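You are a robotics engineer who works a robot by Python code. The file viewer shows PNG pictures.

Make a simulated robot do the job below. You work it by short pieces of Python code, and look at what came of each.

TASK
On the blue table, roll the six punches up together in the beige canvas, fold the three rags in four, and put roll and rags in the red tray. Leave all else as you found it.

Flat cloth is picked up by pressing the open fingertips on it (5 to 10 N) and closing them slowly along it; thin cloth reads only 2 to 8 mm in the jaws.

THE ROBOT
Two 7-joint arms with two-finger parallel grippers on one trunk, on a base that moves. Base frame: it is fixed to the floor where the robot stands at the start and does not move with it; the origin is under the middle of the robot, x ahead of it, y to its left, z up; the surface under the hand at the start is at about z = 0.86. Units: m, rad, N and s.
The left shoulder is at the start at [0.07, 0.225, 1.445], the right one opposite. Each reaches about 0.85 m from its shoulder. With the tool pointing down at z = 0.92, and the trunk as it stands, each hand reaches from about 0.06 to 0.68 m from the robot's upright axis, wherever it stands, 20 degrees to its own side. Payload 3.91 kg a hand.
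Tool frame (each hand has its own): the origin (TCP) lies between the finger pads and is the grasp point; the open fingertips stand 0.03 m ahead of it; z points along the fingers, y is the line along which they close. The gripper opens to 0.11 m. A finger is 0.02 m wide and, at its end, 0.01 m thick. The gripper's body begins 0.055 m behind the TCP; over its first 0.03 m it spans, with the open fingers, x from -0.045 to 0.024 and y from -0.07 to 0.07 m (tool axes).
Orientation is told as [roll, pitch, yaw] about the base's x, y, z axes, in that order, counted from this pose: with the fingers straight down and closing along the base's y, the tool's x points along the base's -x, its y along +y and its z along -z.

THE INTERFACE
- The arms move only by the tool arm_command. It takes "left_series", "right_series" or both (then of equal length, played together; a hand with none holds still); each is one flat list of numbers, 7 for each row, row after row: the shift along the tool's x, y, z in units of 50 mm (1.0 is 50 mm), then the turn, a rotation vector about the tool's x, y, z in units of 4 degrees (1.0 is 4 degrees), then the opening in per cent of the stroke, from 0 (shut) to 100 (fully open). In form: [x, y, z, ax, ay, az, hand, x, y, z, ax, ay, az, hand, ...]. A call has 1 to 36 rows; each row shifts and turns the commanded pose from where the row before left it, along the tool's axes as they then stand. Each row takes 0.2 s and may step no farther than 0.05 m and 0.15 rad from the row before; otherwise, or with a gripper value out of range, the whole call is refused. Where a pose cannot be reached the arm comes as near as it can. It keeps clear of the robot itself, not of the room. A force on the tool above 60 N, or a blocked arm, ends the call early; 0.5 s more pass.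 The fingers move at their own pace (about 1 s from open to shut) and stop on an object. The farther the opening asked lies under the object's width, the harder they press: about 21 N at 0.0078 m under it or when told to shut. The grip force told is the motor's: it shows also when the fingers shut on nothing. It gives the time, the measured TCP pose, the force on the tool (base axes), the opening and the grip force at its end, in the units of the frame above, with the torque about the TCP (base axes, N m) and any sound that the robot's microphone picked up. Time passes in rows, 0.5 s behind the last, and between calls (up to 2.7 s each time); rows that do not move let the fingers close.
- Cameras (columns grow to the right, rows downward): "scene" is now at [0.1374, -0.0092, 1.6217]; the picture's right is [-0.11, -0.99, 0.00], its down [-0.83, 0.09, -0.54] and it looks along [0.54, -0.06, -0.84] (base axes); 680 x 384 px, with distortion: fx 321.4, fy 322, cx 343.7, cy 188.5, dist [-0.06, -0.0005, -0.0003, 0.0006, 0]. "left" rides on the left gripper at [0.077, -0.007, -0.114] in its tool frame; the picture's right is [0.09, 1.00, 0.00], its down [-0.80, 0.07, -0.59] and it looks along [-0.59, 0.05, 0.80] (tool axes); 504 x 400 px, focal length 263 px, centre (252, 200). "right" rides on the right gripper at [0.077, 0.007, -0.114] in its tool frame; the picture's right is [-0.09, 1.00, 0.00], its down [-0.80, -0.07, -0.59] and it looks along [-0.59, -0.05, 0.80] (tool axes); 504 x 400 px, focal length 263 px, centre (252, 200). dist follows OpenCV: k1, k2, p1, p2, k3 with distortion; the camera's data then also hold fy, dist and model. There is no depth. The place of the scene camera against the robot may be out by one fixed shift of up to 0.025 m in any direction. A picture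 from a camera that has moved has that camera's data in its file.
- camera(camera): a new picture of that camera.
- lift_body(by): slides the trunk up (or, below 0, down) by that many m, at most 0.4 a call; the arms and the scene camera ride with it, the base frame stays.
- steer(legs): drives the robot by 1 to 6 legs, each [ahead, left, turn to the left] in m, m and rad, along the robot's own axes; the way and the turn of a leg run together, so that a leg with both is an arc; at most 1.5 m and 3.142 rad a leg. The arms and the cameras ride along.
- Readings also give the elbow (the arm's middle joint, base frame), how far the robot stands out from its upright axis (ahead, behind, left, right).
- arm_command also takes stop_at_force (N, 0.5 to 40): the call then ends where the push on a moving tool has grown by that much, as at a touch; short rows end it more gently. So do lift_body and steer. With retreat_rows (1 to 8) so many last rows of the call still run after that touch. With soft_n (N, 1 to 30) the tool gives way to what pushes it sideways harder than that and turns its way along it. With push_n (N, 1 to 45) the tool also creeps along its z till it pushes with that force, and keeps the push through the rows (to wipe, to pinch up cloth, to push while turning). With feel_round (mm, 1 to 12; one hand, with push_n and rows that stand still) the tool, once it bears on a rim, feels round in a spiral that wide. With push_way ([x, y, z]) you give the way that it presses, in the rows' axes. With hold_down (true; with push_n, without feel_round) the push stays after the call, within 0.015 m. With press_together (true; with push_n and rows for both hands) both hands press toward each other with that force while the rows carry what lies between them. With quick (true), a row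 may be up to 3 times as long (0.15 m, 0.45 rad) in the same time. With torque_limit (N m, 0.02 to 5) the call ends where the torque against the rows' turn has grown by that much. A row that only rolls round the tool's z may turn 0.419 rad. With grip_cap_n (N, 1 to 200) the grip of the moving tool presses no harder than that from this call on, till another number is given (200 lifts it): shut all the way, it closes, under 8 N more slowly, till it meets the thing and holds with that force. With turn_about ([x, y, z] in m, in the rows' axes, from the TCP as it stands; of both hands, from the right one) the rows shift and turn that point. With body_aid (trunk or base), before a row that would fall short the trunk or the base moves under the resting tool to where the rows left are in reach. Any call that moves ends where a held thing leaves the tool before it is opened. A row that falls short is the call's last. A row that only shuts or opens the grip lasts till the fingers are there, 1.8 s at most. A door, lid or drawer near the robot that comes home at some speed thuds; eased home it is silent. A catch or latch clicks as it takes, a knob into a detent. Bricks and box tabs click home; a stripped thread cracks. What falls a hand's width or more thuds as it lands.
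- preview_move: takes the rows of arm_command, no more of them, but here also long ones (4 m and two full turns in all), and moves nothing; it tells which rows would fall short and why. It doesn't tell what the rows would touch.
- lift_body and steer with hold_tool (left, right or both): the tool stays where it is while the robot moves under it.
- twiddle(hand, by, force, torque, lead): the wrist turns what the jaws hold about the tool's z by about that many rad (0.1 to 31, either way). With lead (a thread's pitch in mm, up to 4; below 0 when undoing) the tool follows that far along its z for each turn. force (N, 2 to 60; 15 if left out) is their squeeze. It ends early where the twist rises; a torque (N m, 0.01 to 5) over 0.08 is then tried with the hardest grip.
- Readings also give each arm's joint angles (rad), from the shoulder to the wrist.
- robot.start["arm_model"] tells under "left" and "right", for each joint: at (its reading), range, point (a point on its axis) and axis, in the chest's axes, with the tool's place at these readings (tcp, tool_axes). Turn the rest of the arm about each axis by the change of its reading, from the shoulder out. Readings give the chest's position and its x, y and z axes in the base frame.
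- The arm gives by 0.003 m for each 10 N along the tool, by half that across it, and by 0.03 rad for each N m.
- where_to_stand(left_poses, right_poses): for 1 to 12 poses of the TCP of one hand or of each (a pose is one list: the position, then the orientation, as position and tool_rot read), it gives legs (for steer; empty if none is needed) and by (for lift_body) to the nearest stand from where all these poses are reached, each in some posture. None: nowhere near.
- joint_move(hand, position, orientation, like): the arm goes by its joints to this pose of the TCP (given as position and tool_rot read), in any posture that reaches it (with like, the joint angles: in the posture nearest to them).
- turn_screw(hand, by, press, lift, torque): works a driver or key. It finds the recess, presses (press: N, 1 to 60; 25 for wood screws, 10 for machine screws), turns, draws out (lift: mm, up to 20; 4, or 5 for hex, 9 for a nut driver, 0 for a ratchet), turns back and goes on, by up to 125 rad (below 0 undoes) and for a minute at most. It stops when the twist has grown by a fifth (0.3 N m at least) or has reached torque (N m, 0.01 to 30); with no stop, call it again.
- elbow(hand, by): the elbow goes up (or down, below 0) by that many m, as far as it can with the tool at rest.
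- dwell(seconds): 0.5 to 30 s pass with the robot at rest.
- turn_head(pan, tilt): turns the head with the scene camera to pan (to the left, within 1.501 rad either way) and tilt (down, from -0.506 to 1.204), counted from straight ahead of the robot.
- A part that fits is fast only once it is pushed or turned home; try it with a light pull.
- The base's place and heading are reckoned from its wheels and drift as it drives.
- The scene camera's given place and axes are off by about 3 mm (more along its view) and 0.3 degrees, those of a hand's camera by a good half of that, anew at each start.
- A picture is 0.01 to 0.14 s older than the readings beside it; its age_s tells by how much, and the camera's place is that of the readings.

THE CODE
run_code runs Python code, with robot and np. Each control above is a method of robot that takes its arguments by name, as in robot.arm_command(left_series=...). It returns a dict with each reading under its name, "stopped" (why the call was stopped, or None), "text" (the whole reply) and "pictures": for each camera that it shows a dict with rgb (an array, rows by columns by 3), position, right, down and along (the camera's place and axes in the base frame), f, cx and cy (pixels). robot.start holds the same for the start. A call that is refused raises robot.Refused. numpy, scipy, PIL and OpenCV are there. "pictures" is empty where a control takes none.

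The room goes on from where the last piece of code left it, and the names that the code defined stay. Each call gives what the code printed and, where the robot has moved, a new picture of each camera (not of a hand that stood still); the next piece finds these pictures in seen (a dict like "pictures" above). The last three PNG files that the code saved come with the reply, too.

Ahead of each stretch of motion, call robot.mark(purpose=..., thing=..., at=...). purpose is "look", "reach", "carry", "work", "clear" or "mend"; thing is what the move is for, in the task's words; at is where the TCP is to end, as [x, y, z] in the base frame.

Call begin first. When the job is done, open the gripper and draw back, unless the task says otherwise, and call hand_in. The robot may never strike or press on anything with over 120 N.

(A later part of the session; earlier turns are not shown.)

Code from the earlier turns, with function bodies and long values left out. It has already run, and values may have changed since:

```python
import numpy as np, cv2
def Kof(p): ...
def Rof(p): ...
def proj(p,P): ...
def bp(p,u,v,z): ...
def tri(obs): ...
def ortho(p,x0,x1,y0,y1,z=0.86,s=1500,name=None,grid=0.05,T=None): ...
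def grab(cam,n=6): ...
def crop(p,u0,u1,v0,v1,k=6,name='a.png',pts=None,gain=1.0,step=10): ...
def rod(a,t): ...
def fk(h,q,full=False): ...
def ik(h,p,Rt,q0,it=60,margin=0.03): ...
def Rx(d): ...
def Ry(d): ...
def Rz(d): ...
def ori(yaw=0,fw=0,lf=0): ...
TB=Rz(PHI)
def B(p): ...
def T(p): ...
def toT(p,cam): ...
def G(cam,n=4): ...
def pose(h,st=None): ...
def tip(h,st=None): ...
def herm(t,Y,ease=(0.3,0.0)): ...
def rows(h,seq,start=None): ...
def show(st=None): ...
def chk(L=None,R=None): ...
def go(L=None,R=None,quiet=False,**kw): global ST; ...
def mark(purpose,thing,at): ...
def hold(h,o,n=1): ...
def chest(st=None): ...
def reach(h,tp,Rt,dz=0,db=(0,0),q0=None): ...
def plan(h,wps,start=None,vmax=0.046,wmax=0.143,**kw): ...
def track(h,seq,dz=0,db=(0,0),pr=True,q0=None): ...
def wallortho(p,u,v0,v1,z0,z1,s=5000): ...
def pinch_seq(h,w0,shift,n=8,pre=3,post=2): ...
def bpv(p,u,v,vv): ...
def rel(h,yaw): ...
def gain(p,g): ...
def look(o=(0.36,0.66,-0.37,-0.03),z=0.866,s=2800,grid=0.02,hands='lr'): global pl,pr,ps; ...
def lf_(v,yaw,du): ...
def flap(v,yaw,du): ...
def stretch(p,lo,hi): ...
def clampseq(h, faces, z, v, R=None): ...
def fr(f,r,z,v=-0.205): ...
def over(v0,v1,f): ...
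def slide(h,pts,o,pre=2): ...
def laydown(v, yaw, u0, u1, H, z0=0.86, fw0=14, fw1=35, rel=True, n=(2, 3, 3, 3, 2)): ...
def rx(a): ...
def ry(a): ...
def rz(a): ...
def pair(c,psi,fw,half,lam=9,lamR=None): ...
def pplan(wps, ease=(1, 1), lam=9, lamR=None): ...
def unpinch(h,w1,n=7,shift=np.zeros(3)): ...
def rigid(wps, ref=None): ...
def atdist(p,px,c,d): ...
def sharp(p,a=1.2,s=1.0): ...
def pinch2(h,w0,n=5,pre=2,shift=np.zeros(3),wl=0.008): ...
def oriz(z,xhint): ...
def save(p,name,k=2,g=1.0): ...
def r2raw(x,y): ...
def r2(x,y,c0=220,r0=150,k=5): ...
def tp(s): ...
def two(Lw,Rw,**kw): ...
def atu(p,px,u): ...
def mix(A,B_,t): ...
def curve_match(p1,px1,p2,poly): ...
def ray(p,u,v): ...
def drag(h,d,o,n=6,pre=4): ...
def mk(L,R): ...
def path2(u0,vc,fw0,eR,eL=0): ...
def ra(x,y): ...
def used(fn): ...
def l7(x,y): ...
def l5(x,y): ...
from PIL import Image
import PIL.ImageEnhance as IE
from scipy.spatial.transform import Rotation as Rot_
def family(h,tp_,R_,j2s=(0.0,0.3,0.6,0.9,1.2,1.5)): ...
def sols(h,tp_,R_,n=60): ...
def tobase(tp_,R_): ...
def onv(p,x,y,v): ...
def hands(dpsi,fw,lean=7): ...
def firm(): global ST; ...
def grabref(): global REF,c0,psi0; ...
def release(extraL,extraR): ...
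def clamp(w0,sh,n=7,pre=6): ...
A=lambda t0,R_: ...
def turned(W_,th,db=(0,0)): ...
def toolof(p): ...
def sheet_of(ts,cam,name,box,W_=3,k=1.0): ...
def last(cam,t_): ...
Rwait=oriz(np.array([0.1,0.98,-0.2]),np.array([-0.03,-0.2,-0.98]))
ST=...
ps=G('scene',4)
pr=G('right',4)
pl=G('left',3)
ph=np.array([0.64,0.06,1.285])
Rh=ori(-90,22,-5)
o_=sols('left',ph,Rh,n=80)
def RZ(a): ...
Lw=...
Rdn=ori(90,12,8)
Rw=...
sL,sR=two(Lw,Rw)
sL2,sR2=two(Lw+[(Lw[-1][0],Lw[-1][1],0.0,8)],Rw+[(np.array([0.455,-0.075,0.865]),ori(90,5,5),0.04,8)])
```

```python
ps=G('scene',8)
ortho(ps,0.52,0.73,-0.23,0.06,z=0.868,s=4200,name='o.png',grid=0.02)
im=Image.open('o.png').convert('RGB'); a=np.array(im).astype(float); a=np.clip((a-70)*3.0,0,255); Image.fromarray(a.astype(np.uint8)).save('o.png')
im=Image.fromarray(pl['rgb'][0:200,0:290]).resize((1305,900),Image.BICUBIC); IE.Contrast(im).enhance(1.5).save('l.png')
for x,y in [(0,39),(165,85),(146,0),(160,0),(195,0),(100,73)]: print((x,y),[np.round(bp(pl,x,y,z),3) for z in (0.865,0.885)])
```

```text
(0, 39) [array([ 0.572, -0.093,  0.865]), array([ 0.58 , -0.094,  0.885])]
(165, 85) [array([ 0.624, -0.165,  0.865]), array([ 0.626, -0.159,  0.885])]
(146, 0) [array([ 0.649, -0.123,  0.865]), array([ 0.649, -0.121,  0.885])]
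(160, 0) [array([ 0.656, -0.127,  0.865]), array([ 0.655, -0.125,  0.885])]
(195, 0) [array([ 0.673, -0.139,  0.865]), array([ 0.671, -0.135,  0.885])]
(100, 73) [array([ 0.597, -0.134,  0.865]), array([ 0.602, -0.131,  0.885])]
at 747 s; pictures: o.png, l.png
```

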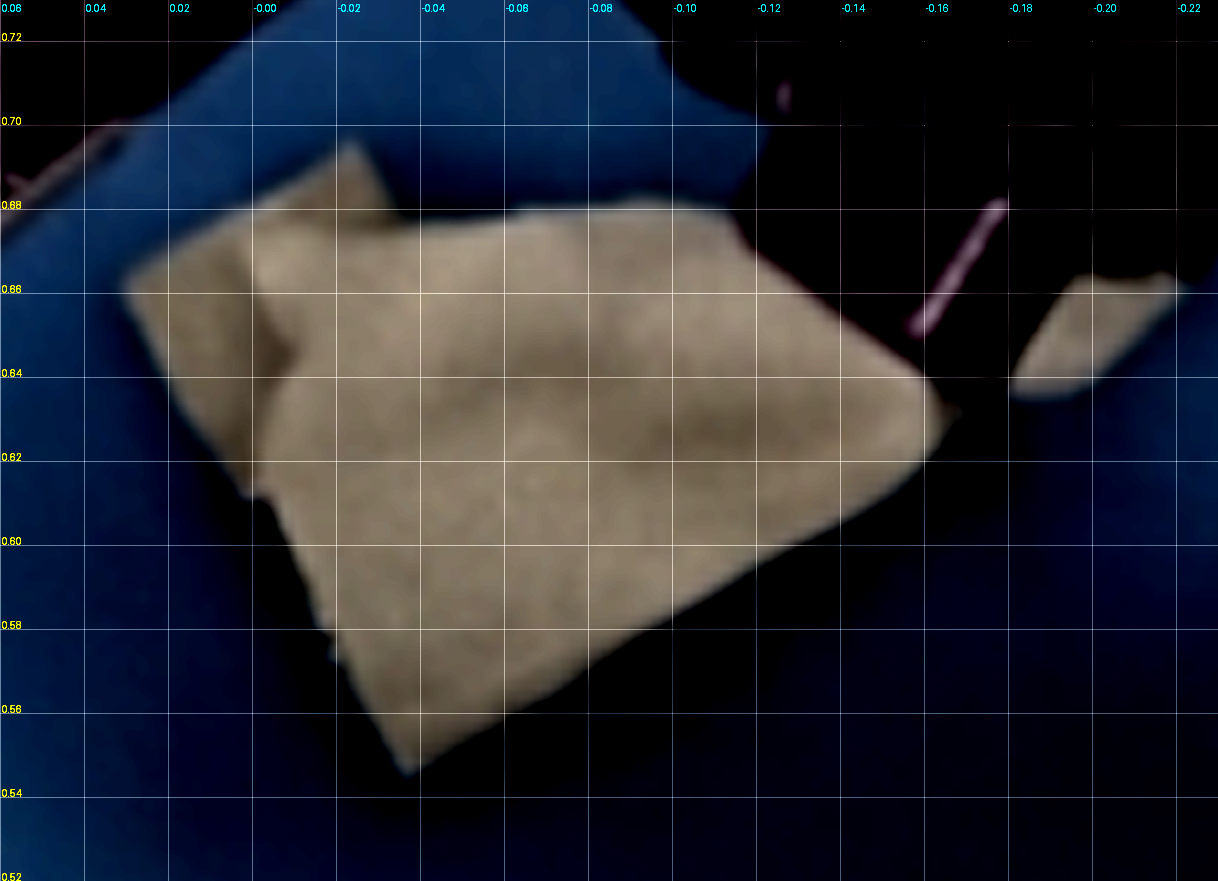

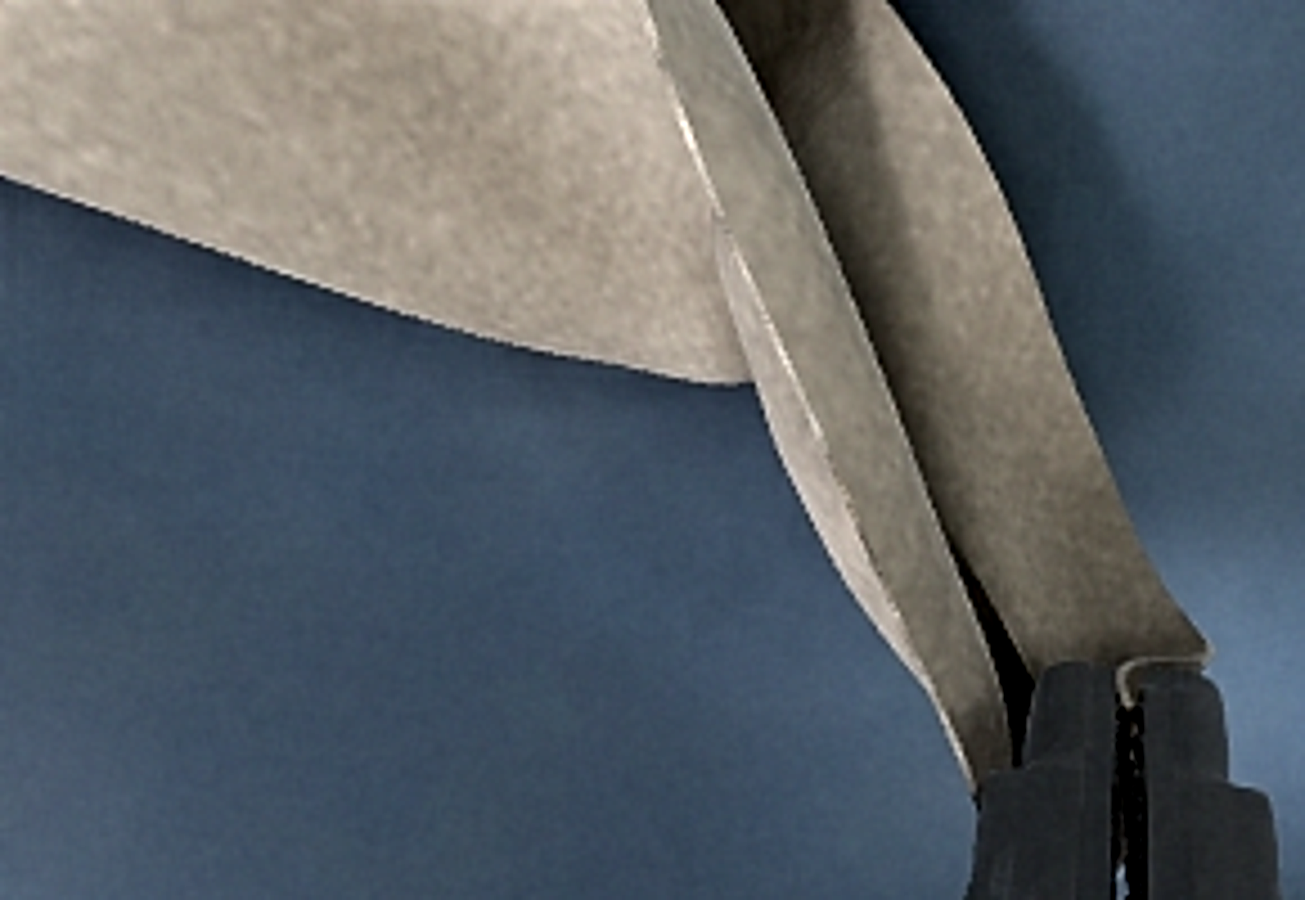

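```python
Ra=RZ(-30)@ori(-90,18,-8); Rb=RZ(-22)@ori(-90,14,-10)
pB=np.array([0.648,-0.255,0.874])
Lw=[(np.array([0.646,-0.235,0.905]),Ra,0.0,2),(pB,Rb,0.0,2),(pB,Rb,0.02,2),(pB+np.array([0,-0.004,0.035]),Rb,0.025,2),(np.array([0.66,-0.15,0.965]),ori(-95,12,-5),0.04,4),(np.array([0.68,-0.005,0.955]),ori(-90,10,-3),0.06,5)]
pr0,Rr0=tip('right'),pose('right')[1]
Rw=[(pr0,Rr0,0.04,2),(pr0,Rr0,0.04,2),(pr0,Rr0,0.04,2),(pr0,Rr0,0.04,2),(np.array([0.55,-0.31,0.975]),ori(90,10,6),0.04,4),(np.array([0.645,-0.265,0.935]),ori(90,8,4),0.045,5)]
sL,sR=two(Lw,Rw)
t=chk(sL,sR)['text']
for h,s in (('left',sL),('right',sR)): print(np.round(np.array(track(h,s,pr=False))[[3,11,-1]],2))
if 'short' not in t:
    mark('mend','white rag',(0.68,-0.005,0.985))
    go(sL,sR)
    look(o=(0.50,0.76,-0.32,0.08),z=0.865,s=2800,hands='lr')
```

```text
left 17 rows; max step 0.037 m 0.106 rad
right 17 rows; max step 0.028 m 0.018 rad
every row is in reach
[[ 0.62 -0.08 -0.97  0.85 -0.71 -0.82 -0.33  0.02]
 [ 0.48  0.04 -0.61  1.3  -1.14 -1.28  0.08  0.03]
 [ 0.44  0.23 -0.36  1.32 -1.33 -1.21  0.06  0.01]]
[[ 0.76  1.2  -1.4   2.28 -0.97 -0.67  0.81  0.03]
 [ 0.85  0.96 -1.37  1.96 -1.11 -0.58  0.79  0.01]
 [ 0.94  0.59 -1.39  1.45 -1.13 -0.52  0.66  0.01]]
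left tip [ 0.679  -0.0041  0.9538] z [ 0.178 -0.055 -0.983] x [-0.009  0.998 -0.058] open 0.0598 gf 0.1 F [-0.6 -1.6 -1.5] q [ 0.4   0.21 -0.32  1.36 -1.32 -1.24  0.04]
right tip [ 0.6453 -0.2645  0.9348] z [ 0.141  0.072 -0.987] x [-0.002 -0.997 -0.073] open 0.0437 gf 0.1 F [ 0.8 -1.4  0. ] q [ 0.95  0.61 -1.4   1.47 -1.12 -0.52  0.67]
t 751.8 stopped None chest [ 0.159 -0.134  1.443] {"left joints allow a turn about the tool's z of": [4.189, -4.887], "right joints allow a turn about the tool's z of": [5.236, -4.189], 'stops so far': 2}
at 752 s; pictures: scene, right, left, o.png, l.png, r.png
```

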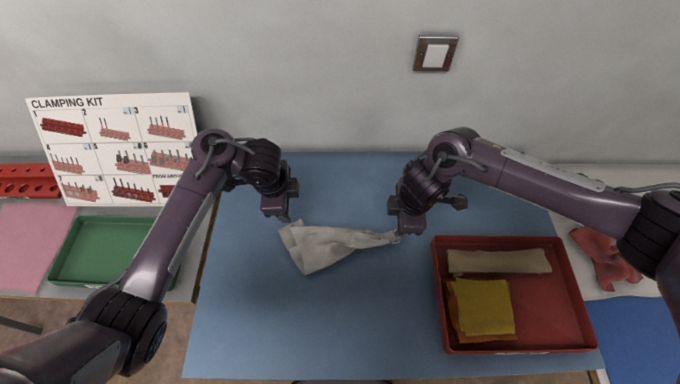

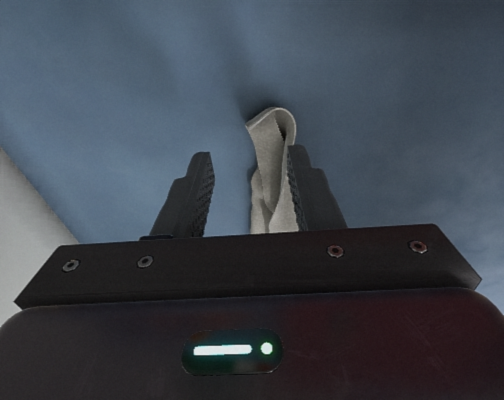

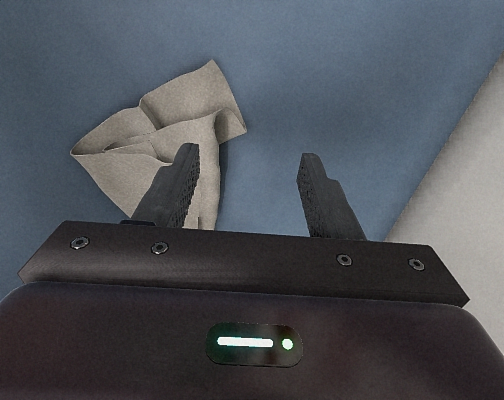

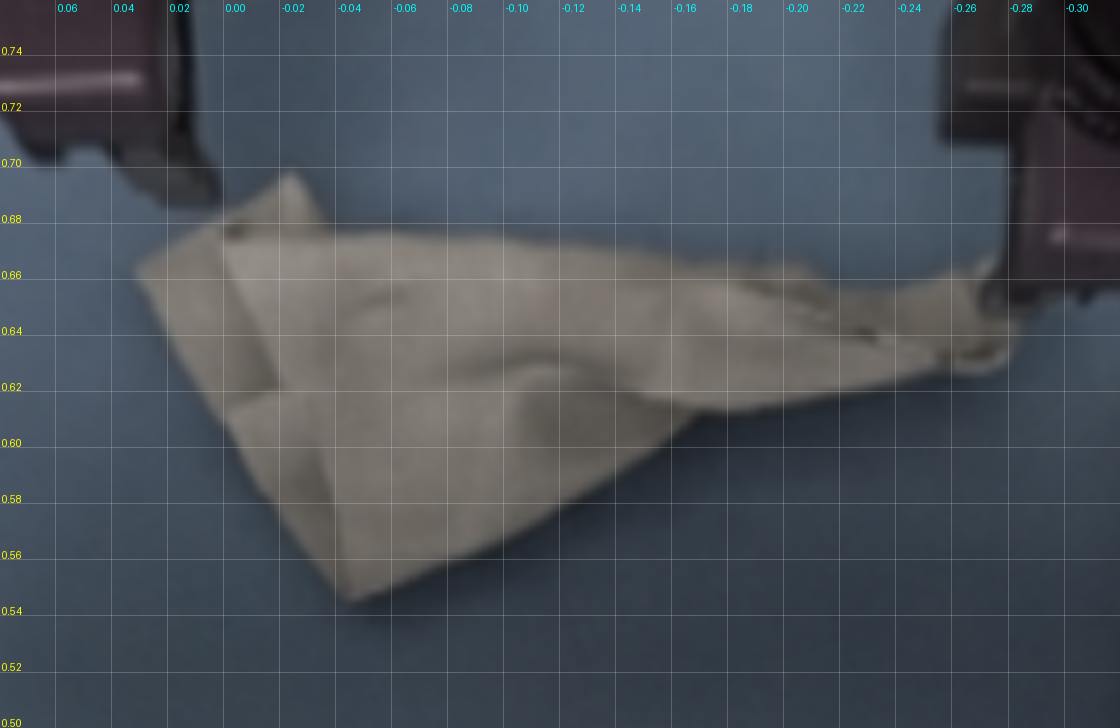

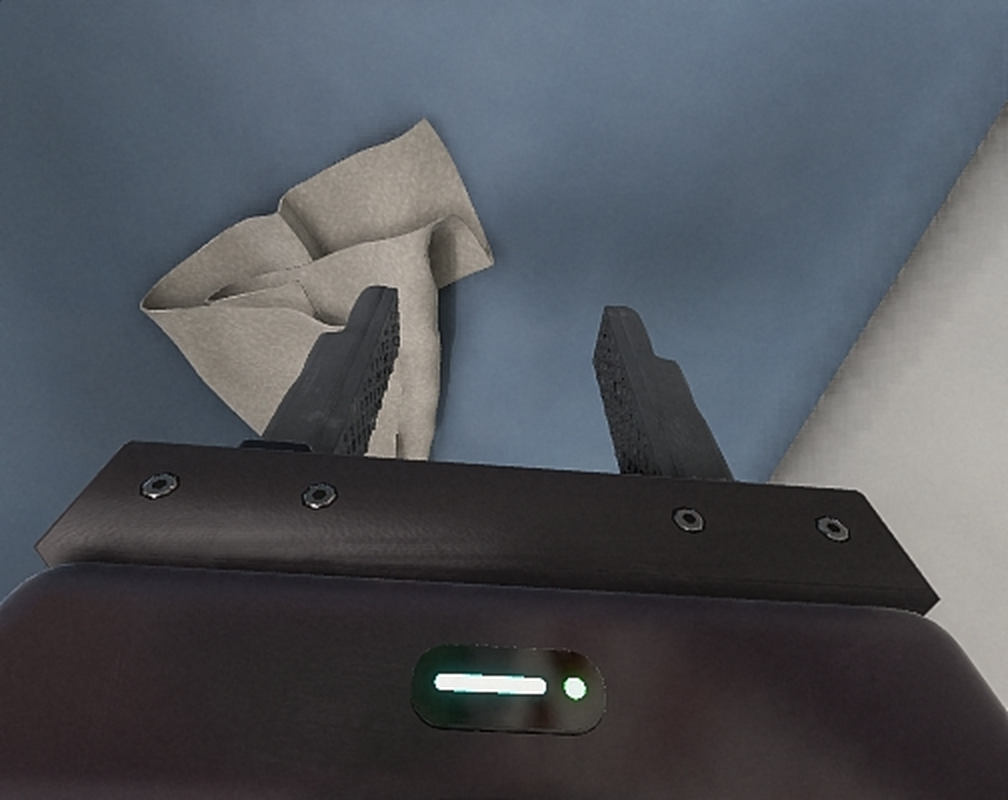

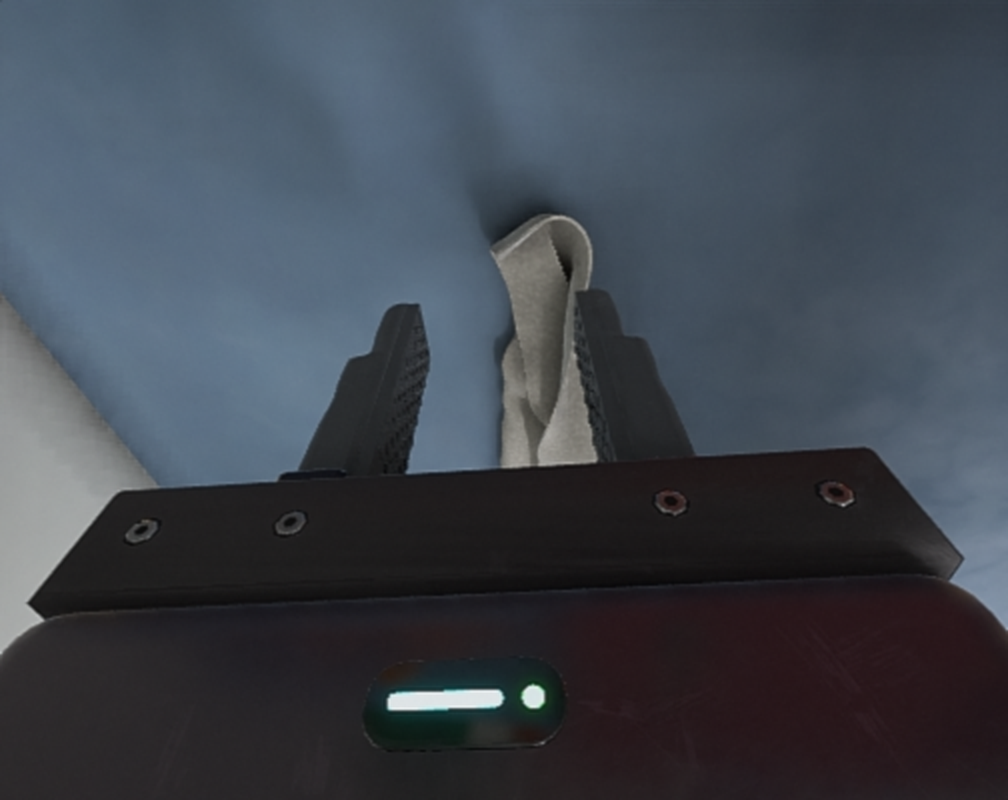

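```python
pl=G('left',6); pr=G('right',4); ps=G('scene',8)
im=Image.fromarray(pl['rgb'][50:240,60:260]).resize((1200,1140),Image.LANCZOS); a=np.array(im).astype(float); Image.fromarray(np.clip((a-70)*2.2,0,255).astype(np.uint8)).save('l.png')
im=Image.fromarray(pr['rgb'][95:240,225:320]).resize((760,1160),Image.LANCZOS); a=np.array(im).astype(float); Image.fromarray(np.clip((a-50)*2.0,0,255).astype(np.uint8)).save('r.png')
ortho(ps,0.52,0.73,-0.30,0.06,z=0.868,s=3500,name='o.png',grid=0.02)
a=np.array(Image.open('o.png').convert('RGB')).astype(float); Image.fromarray(np.clip((a-75)*3.0,0,255).astype(np.uint8)).save('o.png')
```

```text
at 752 s; pictures: l.png, r.png, o.png
```

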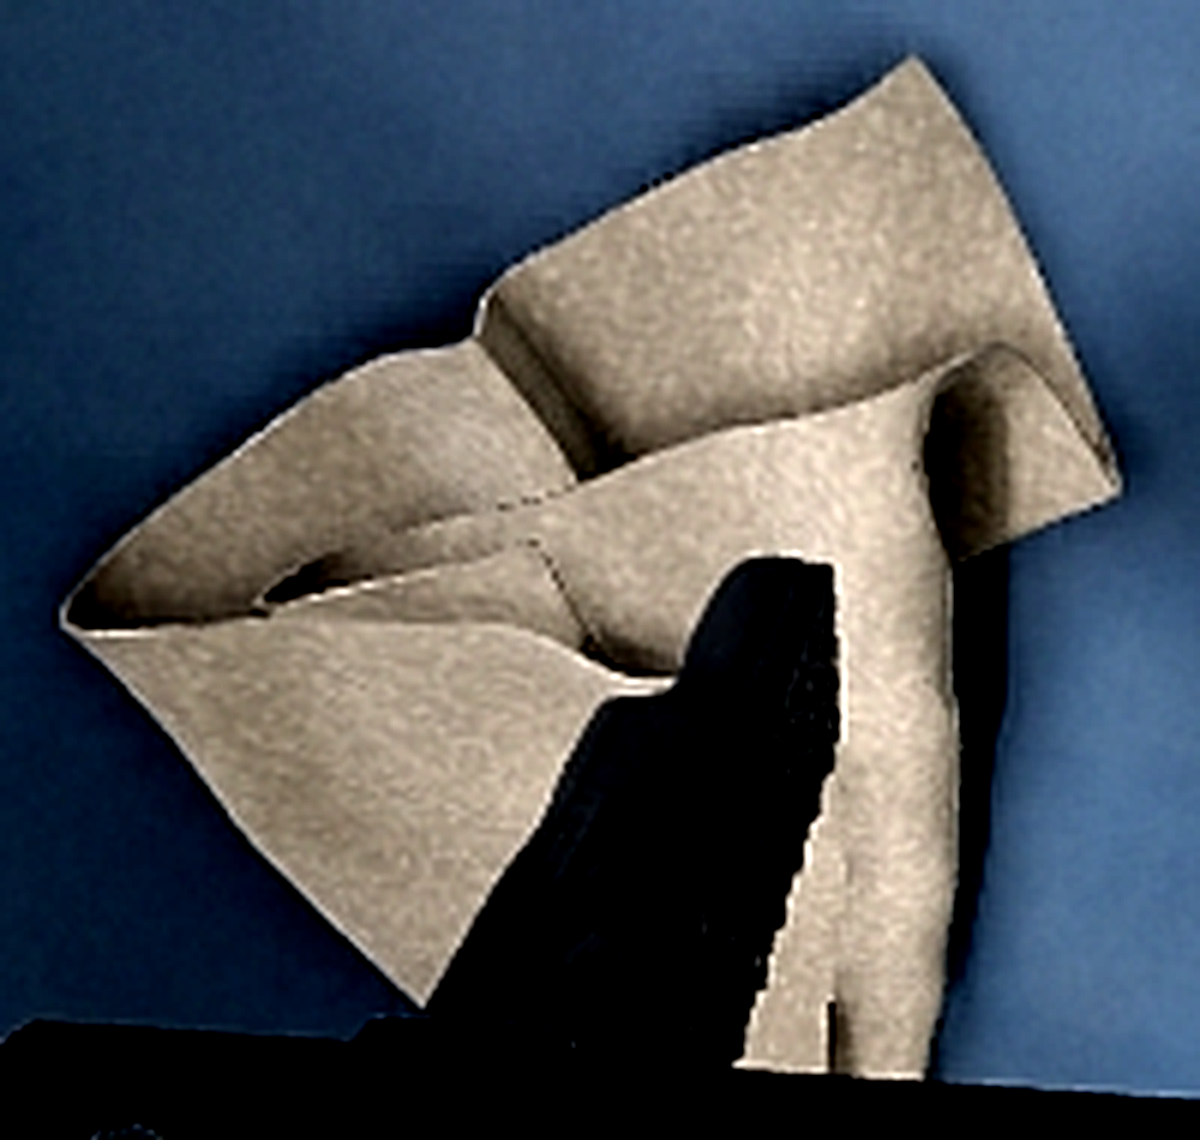

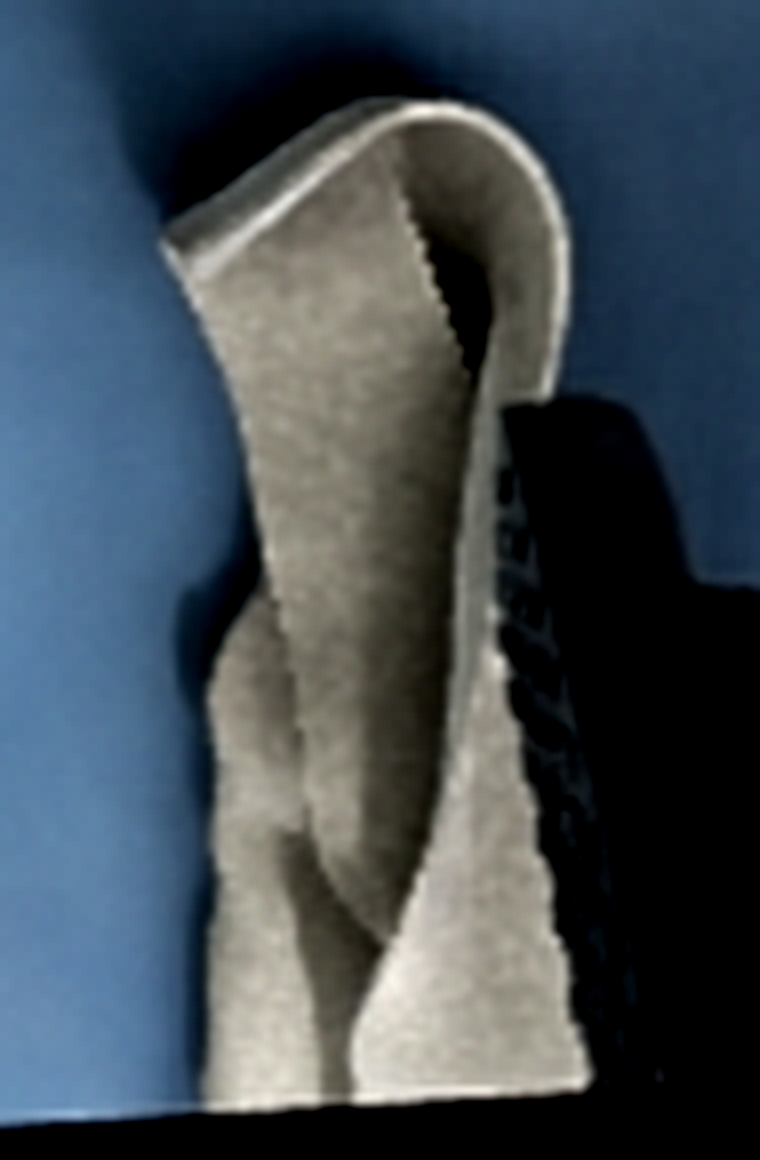

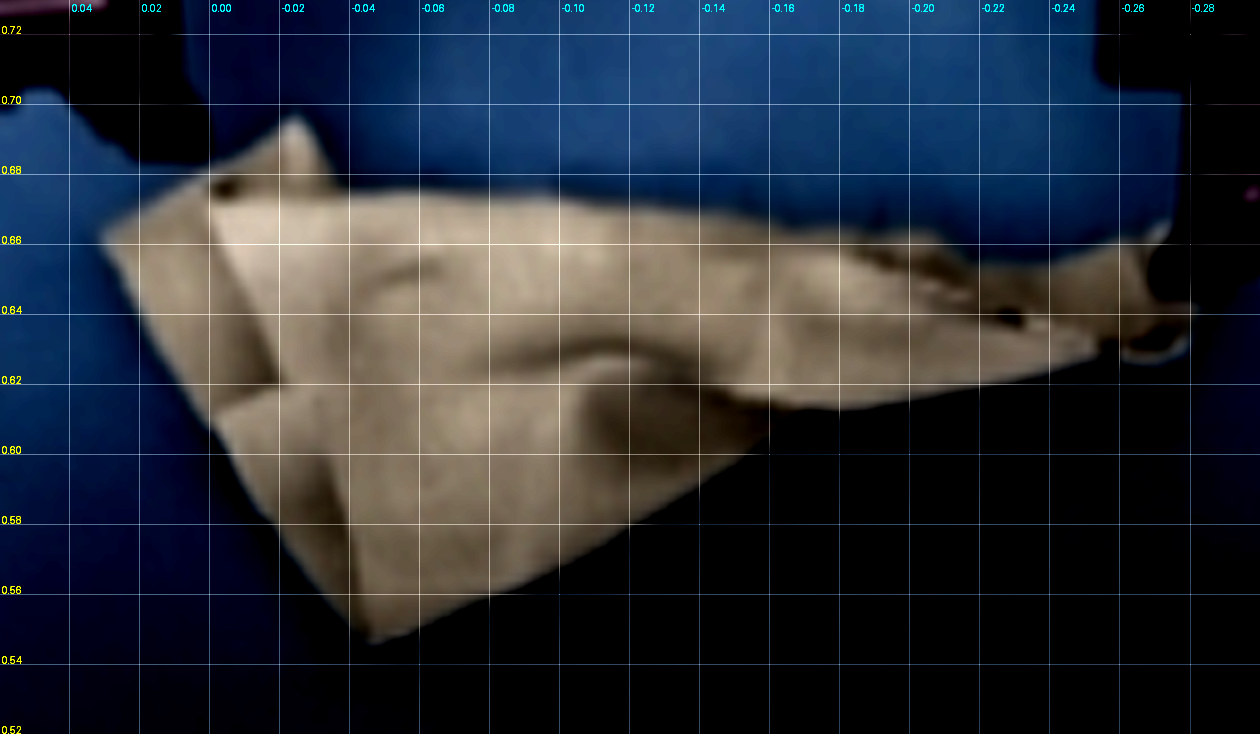

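```python
import inspect
show()
look(o=(0.45,0.80,-0.35,0.12),z=0.865,s=2000,hands='lr')
```

```text
left tip [ 0.679  -0.0041  0.9538] z [ 0.178 -0.055 -0.983] x [-0.009  0.998 -0.058] open 0.0598 gf 0.1 F [-0.6 -1.6 -1.5] q [ 0.4   0.21 -0.32  1.36 -1.32 -1.24  0.04]
right tip [ 0.6453 -0.2645  0.9348] z [ 0.141  0.072 -0.987] x [-0.002 -0.997 -0.073] open 0.0437 gf 0.1 F [ 0.8 -1.4  0. ] q [ 0.95  0.61 -1.4   1.47 -1.12 -0.52  0.67]
t 751.8 stopped None chest [ 0.159 -0.134  1.443] {"left joints allow a turn about the tool's z of": [4.189, -4.887], "right joints allow a turn about the tool's z of": [5.236, -4.189], 'stops so far': 2}
at 752 s; pictures: o.png, l.png, r.png
```

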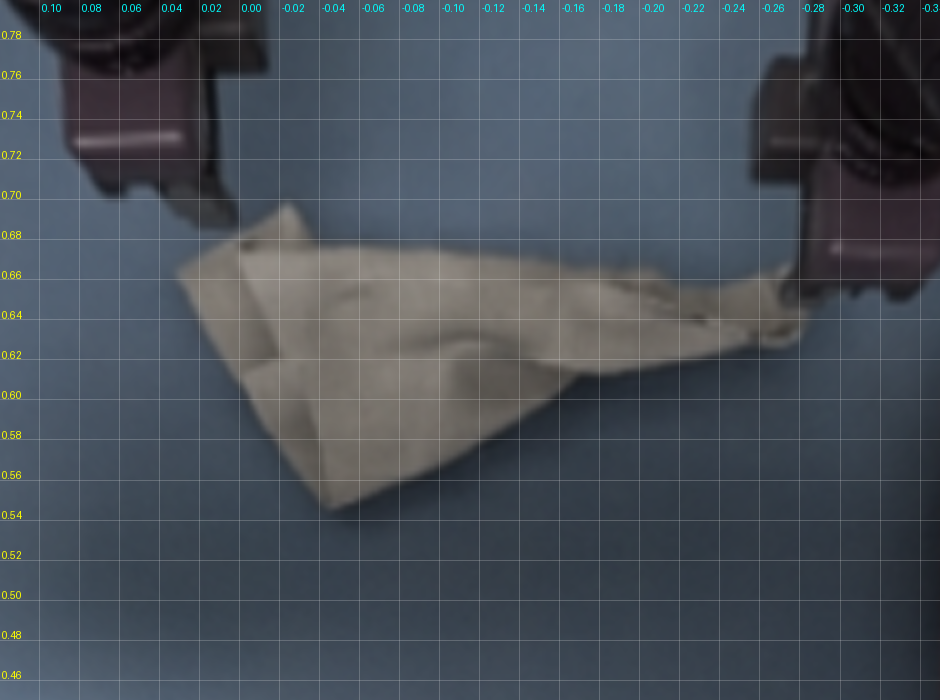

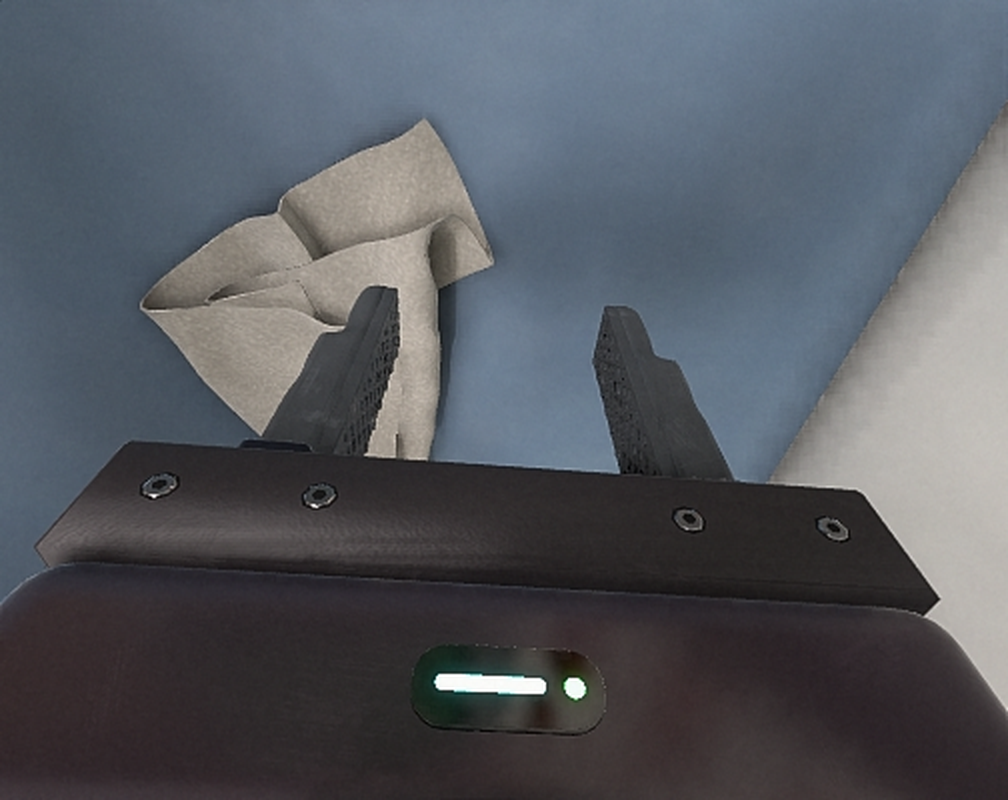

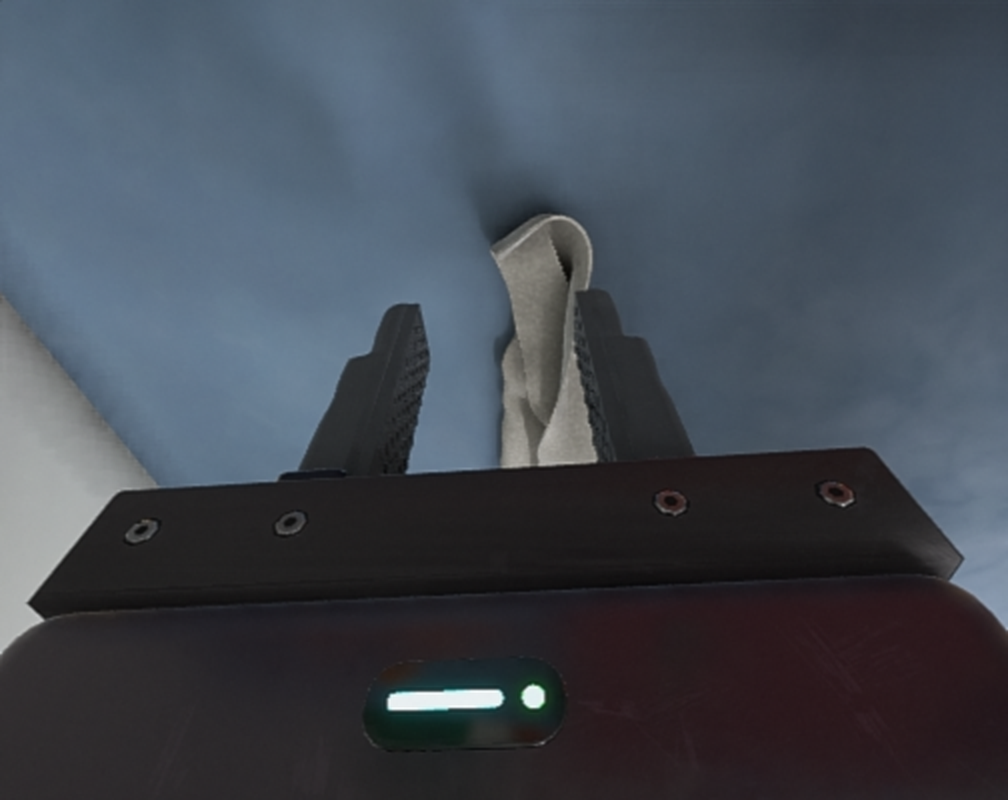

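```python
pl=G('left',8)
im=Image.fromarray(np.clip(pl['rgb'],0,255).astype('uint8')).crop((55,45,265,240)).resize((1260,1170),Image.BICUBIC)
im=IE.Contrast(im).enhance(1.6)
im.save('a.png')
ps=G('scene',8)
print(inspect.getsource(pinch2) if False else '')
ortho(ps,0.52,0.72,-0.31,0.06,z=0.868,s=3400,name='b.png',grid=0.02)
```

```text
at 752 s; pictures: a.png, b.png
```

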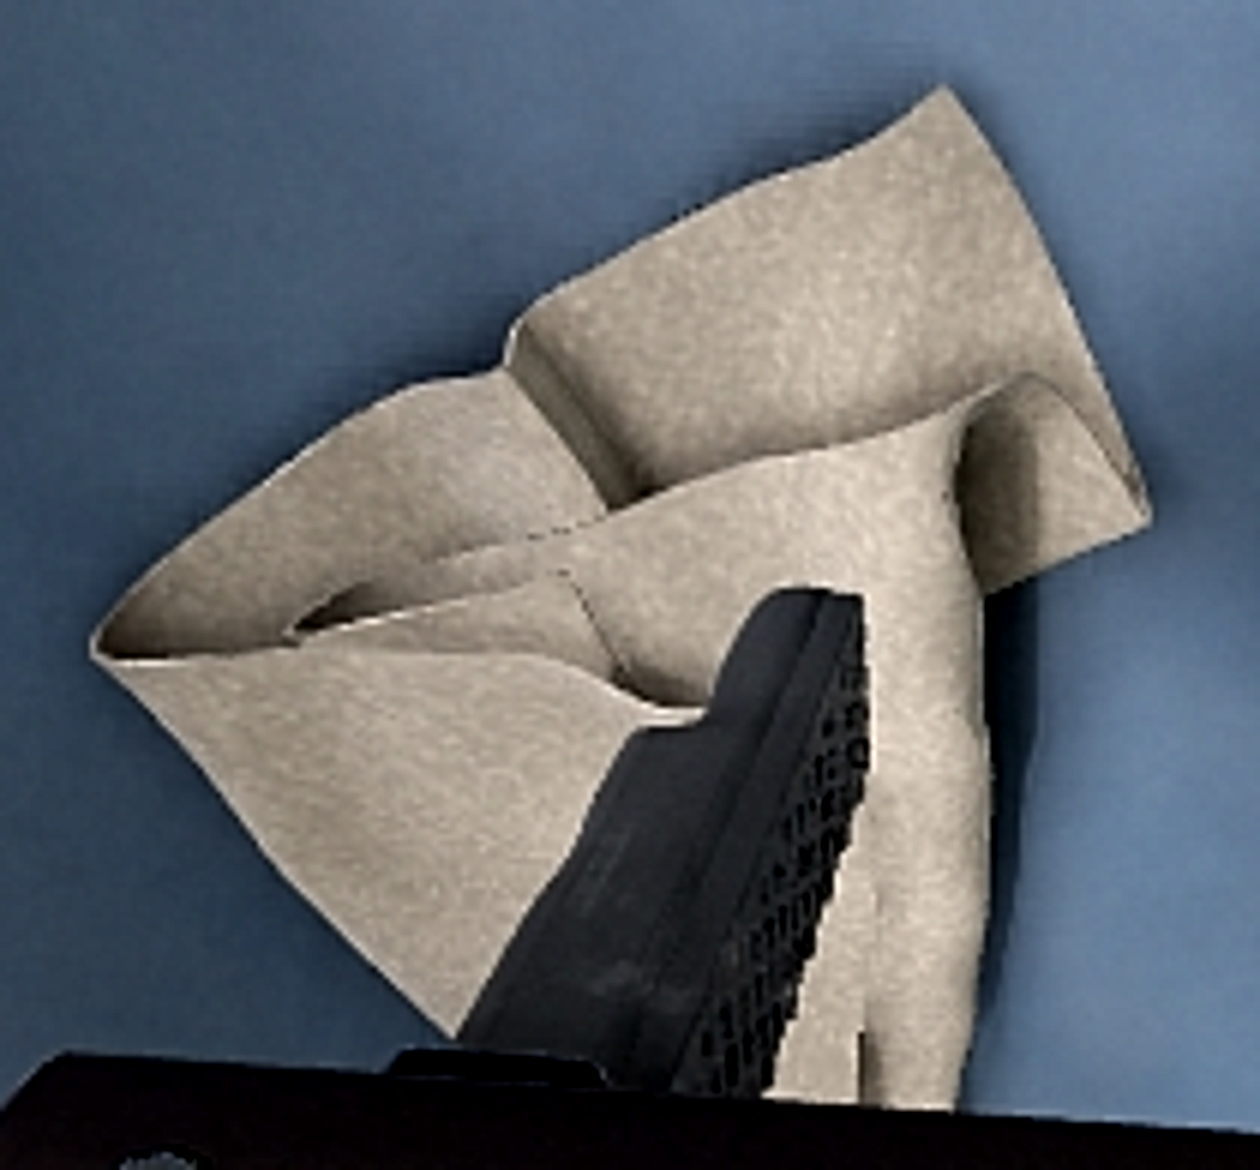

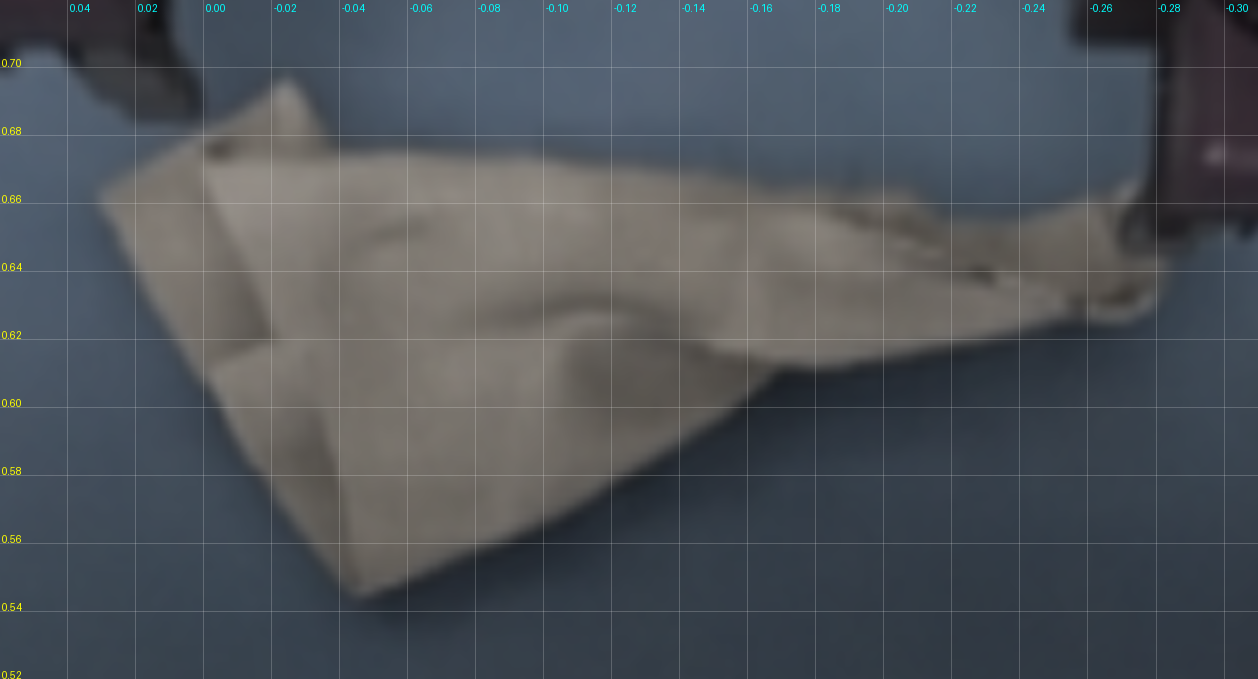

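```python
plA=pl
for nm,(x,y) in dict(M=(70.8,153),D=(212.5,59.5),C=(149,140),Cf=(103,151),tun=(226,108),h1=(146,154.5),h2=(160,162),h3=(172,165),ab1=(199,217),ab2=(201,195)).items():
    print(nm,[np.round(bp(pl,x,y,z),3).tolist() for z in (0.862,0.875,0.89)])
Rsc=ori(0,10,-42)
print(np.round(Rsc,2))
L=plan('left',[((0.63,0.035,0.935),Rsc,0.04,12)])
print(len(L)); print(chk(L,None)['text'][:300])
print(np.round(np.array(track('left',L,pr=False))[[0,3,6,9,-1]],2))
```

```text
M [[0.536, -0.053, 0.862], [0.543, -0.045, 0.875], [0.55, -0.037, 0.89]]
D [[0.66, 0.031, 0.862], [0.659, 0.034, 0.875], [0.658, 0.037, 0.89]]
C [[0.604, -0.039, 0.862], [0.606, -0.032, 0.875], [0.609, -0.025, 0.89]]
Cf [[0.563, -0.051, 0.862], [0.568, -0.043, 0.875], [0.573, -0.035, 0.89]]
tun [[0.672, -0.007, 0.862], [0.671, -0.002, 0.875], [0.669, 0.004, 0.89]]
h1 [[0.599, -0.054, 0.862], [0.602, -0.047, 0.875], [0.605, -0.038, 0.89]]
h2 [[0.611, -0.062, 0.862], [0.613, -0.054, 0.875], [0.615, -0.045, 0.89]]
h3 [[0.622, -0.066, 0.862], [0.623, -0.057, 0.875], [0.625, -0.048, 0.89]]
ab1 [[0.646, -0.138, 0.862], [0.646, -0.125, 0.875], [0.646, -0.111, 0.89]]
ab2 [[0.649, -0.105, 0.862], [0.649, -0.094, 0.875], [0.649, -0.082, 0.89]]
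[[-0.98  0.    0.17]
 [-0.12  0.74 -0.66]
 [-0.13 -0.67 -0.73]]
14
left 14 rows; max step 0.007 m 0.141 rad
left hand would fall short: row 6, 7, 8, 9, 10, 11, 12, 13, 14 (row 6: the arm would meet the robot's body; short by 0.005 m and 0.105 rad; another posture of the arm reaches the last pose; with body_aid the robot looks for a place from which the rows are in reach)
left hand would fall short: row 6, 7, 8, 9, 10, 11, 12, 13, 14 (row 6: the arm would meet the robot's body; short by 0.005 m and 0.105 rad; another posture of the arm reaches the last pose; with body_aid the robot looks for a place from which the rows are in reach)
[[ 0.41  0.18 -0.24  1.31 -1.37 -1.24  0.11  0.  ]
 [ 0.36 -0.08  0.25  1.25 -1.44 -1.49  0.12  0.2 ]
 [ 0.4  -0.26  0.68  1.22 -1.44 -1.64  0.16  1.67]
 [ 0.43 -0.32  0.96  1.21 -1.44 -1.64  0.31  9.73]
 [ 0.49 -0.37  1.26  1.21 -1.44 -1.64  0.48 14.43]]
at 752 s; pictures: scene
```

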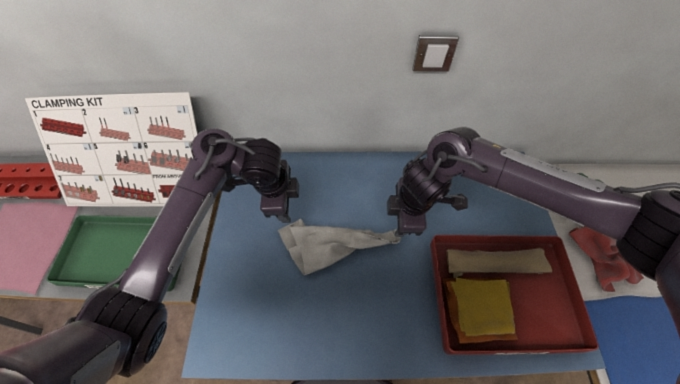

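```python
Rl=pose('left')[1] if isinstance(pose('left'),tuple) else None
print(type(pose('left')))
def pr_s(h,t,R,k=8):
    S=sols(h,t,R)
    if S is None or len(S)==0: print('none'); return S
    S=np.array(S); idx=np.linspace(0,len(S)-1,min(k,len(S))).astype(int)
    print(np.round(S[idx],2)); return S
S0=pr_s('left',tip('left'),ori(-90,10,-3),12)
S1=pr_s('left',(0.63,0.035,0.935),Rsc,12)
S2=pr_s('left',(0.63,0.035,0.935),ori(-90,10,-30),12)
```

```text
<class 'tuple'>
[[ 0.29  0.07  1.15  0.14 -0.05 -0.2   1.54  0.1  -1.5  -1.47]
 [ 0.29  0.08  1.15  0.16 -0.02 -0.13  1.52 -0.4  -1.5  -1.03]
 [ 0.31  0.09  1.15  0.22  0.01 -0.1   1.47 -0.79 -1.47 -0.67]
 [ 0.31  0.03  1.16  0.24 -0.19 -0.23  1.41  1.05 -1.43 -2.37]
 [ 0.34  0.11  1.16  0.31  0.09 -0.15  1.38 -1.15 -1.4  -0.27]
 [ 0.36  0.14  1.18  0.4   0.19 -0.3   1.34 -1.31 -1.26 -0.  ]
 [ 0.41  0.21  1.24  0.7   0.46 -0.88  1.34 -1.29 -0.81  0.42]
 [ 0.43  0.22  1.27  0.82  0.52 -1.09  1.36 -1.24 -0.68  0.52]
 [ 0.44  0.23  1.29  0.92  0.54 -1.26  1.37 -1.19 -0.58  0.59]
 [ 0.49  0.22  1.37  1.33  0.52 -1.88  1.43 -0.96 -0.26  0.88]
 [ 0.49  0.22  1.39  1.39  0.5  -1.98  1.44 -0.91 -0.21  0.93]
 [ 0.52  0.16  1.46  1.7   0.26 -2.53  1.5  -0.55  0.02  1.28]]
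[[ 0.29  0.19  1.17  0.18  0.34  0.07  1.25 -1.42 -0.49  1.3 ]
 [ 0.29  0.19  1.17  0.18  0.34  0.07  1.25 -1.42 -0.49  1.3 ]
 [ 0.29  0.21  1.18  0.18  0.41 -0.03  1.27 -1.36 -0.39  1.34]
 [ 0.29  0.23  1.18  0.19  0.48 -0.12  1.29 -1.31 -0.31  1.39]
 [ 0.36  0.01  1.19  0.42 -0.32  0.63  1.24  1.44 -1.8  -1.86]
 [ 0.36  0.    1.19  0.42 -0.33  0.64  1.26  1.39 -1.8  -1.82]
 [ 0.36  0.    1.19  0.42 -0.35  0.65  1.27  1.35 -1.79 -1.78]
 [ 0.35 -0.    1.19  0.41 -0.36  0.67  1.3   1.28 -1.78 -1.73]
 [ 0.31  0.28  1.22  0.27  0.69 -0.47  1.35 -1.11 -0.06  1.55]
 [ 0.31  0.29  1.24  0.33  0.76 -0.61  1.37 -1.02  0.02  1.62]
 [ 0.32  0.3   1.25  0.37  0.8  -0.7   1.38 -0.97  0.06  1.66]
 [ 0.34  0.32  1.28  0.57  0.92 -1.07  1.43 -0.76  0.2   1.83]]
[[ 0.29  0.17  1.16  0.15  0.26  0.1   1.39 -1.42 -0.79 -0.23]
 [ 0.29  0.19  1.17  0.16  0.33  0.    1.4  -1.38 -0.7  -0.18]
 [ 0.33 -0.    1.18  0.33 -0.37  0.93  1.39 -1.42 -1.57 -0.92]
 [ 0.33  0.3   1.26  0.44  0.83 -0.81  1.5  -0.96 -0.17  0.21]
 [ 0.34  0.31  1.28  0.56  0.88 -0.99  1.52 -0.88 -0.11  0.29]
 [ 0.35  0.32  1.29  0.66  0.92 -1.16  1.53 -0.81 -0.06  0.35]
 [ 0.37  0.32  1.32  0.86  0.95 -1.45  1.55 -0.68  0.01  0.45]
 [ 0.38  0.32  1.33  0.9   0.95 -1.51  1.56 -0.66  0.03  0.47]
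 [ 0.39  0.32  1.35  1.1   0.95 -1.79  1.57 -0.53  0.08  0.58]
 [ 0.44  0.3   1.4   1.45  0.83 -2.34  1.6  -0.23  0.15  0.82]
 [ 0.44  0.3   1.41  1.48  0.81 -2.39  1.6  -0.19  0.16  0.84]
 [ 0.52  0.03  1.42  1.56 -0.24  2.54  1.49  1.06 -0.26  1.86]]
at 752 s; pictures: none, as the robot has not moved
```

```python
q0=np.array([0.4,0.21,-0.32,1.36,-1.32,-1.24,0.04])
r=fk('left',q0); print([np.round(x,3) for x in r]); print(np.round(TB,3)); print(tobase(tip('left'),ori(-90,10,-3)))
print([k for k in ST.keys()])
```

```text
[array([ 0.514,  0.13 , -0.455]), array([[-0.01 ,  0.982,  0.187],
       [ 0.998,  0.021, -0.059],
       [-0.062,  0.186, -0.981]])]
[[ 0.939 -0.344  0.   ]
 [ 0.344  0.939  0.   ]
 [ 0.     0.     1.   ]]
([0.6336507929656412, 0.229130034341354, 0.983327398526658], [0.17453292519943298, -0.05235987755982974, -1.2199851471440362])
['stopped', 'text', 'time', 'left_position', 'left_tool_rot', 'left_force', 'left_wrist_torque', 'left_opening', 'left_finger_force', 'left_joint angles', 'left_elbow', 'right_position', 'right_tool_rot', 'right_force', 'right_wrist_torque', 'right_opening', 'right_finger_force', 'right_joint angles', 'right_elbow', "left joints allow a turn about the tool's z of", "right joints allow a turn about the tool's z of", 'trunk travel left (down, up)', 'robot x, y, heading', 'stands out', 'chest position', 'chest axes', 'head pan, tilt', 'stops so far', 'pictures']
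at 752 s; pictures: none, as the robot has not moved
```

```python
def jpath(h,q1,n=9):
    qa=np.array(ST[h+'_joint angles']); out=[]
    pa,Ra=fk(h,qa); off=tip(h)-(pa+0.03*Ra[:,2])
    for t in np.linspace(0,1,n):
        p,R=fk(h,qa+(np.array(q1)-qa)*t); out.append(np.r_[p+0.03*R[:,2]+off,R[:,2]])
    return np.array(out)
print(np.round(jpath('left',S1[9][3:] if False else [0.33,0.76,-0.61,1.37,-1.02,0.02,1.62]),3))
```

```text
[[ 0.679 -0.004  0.954  0.184 -0.055 -0.981]
 [ 0.675 -0.004  0.943  0.177 -0.139 -0.974]
 [ 0.671 -0.002  0.935  0.173 -0.221 -0.96 ]
 [ 0.666  0.     0.929  0.171 -0.302 -0.938]
 [ 0.661  0.004  0.926  0.172 -0.381 -0.909]
 [ 0.656  0.009  0.924  0.174 -0.457 -0.873]
 [ 0.65   0.016  0.926  0.177 -0.529 -0.83 ]
 [ 0.643  0.024  0.929  0.18  -0.598 -0.781]
 [ 0.636  0.034  0.935  0.183 -0.662 -0.727]]
at 752 s; pictures: none, as the robot has not moved
```

```python
mark('reach','white rag (top flap corner)',(0.63,0.035,0.935))
pos_,rpy_=tobase(np.array((0.63,0.035,0.935)),Rsc)
ST=robot.joint_move(hand='left',position=pos_,orientation=rpy_,like=[0.37,0.8,-0.7,1.38,-0.97,0.06,1.66])
show()
pl=G('left',8); plB=pl
im=Image.fromarray(np.clip(pl['rgb'],0,255).astype('uint8')).resize((1260,1000),Image.BICUBIC)
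IE.Contrast(im).enhance(1.4).save('a.png')
```

```text
left tip [0.6298 0.0352 0.9348] z [ 0.174 -0.657 -0.734] x [-0.985 -0.118 -0.129] open 0.0598 gf 0.0 F [-1.6 -1.9 -3.9] q [ 0.35  0.8  -0.68  1.4  -0.98  0.04  1.66]
right tip [ 0.6451 -0.2639  0.935 ] z [ 0.141  0.072 -0.987] x [-0.002 -0.997 -0.073] open 0.0437 gf 0.0 F [ 1.2 -1.3 -0.5] q [ 0.96  0.61 -1.42  1.47 -1.12 -0.51  0.68]
t 755.0 stopped None chest [ 0.158 -0.133  1.443] {'stops so far': 2}
at 755 s; pictures: scene, left, a.png
```

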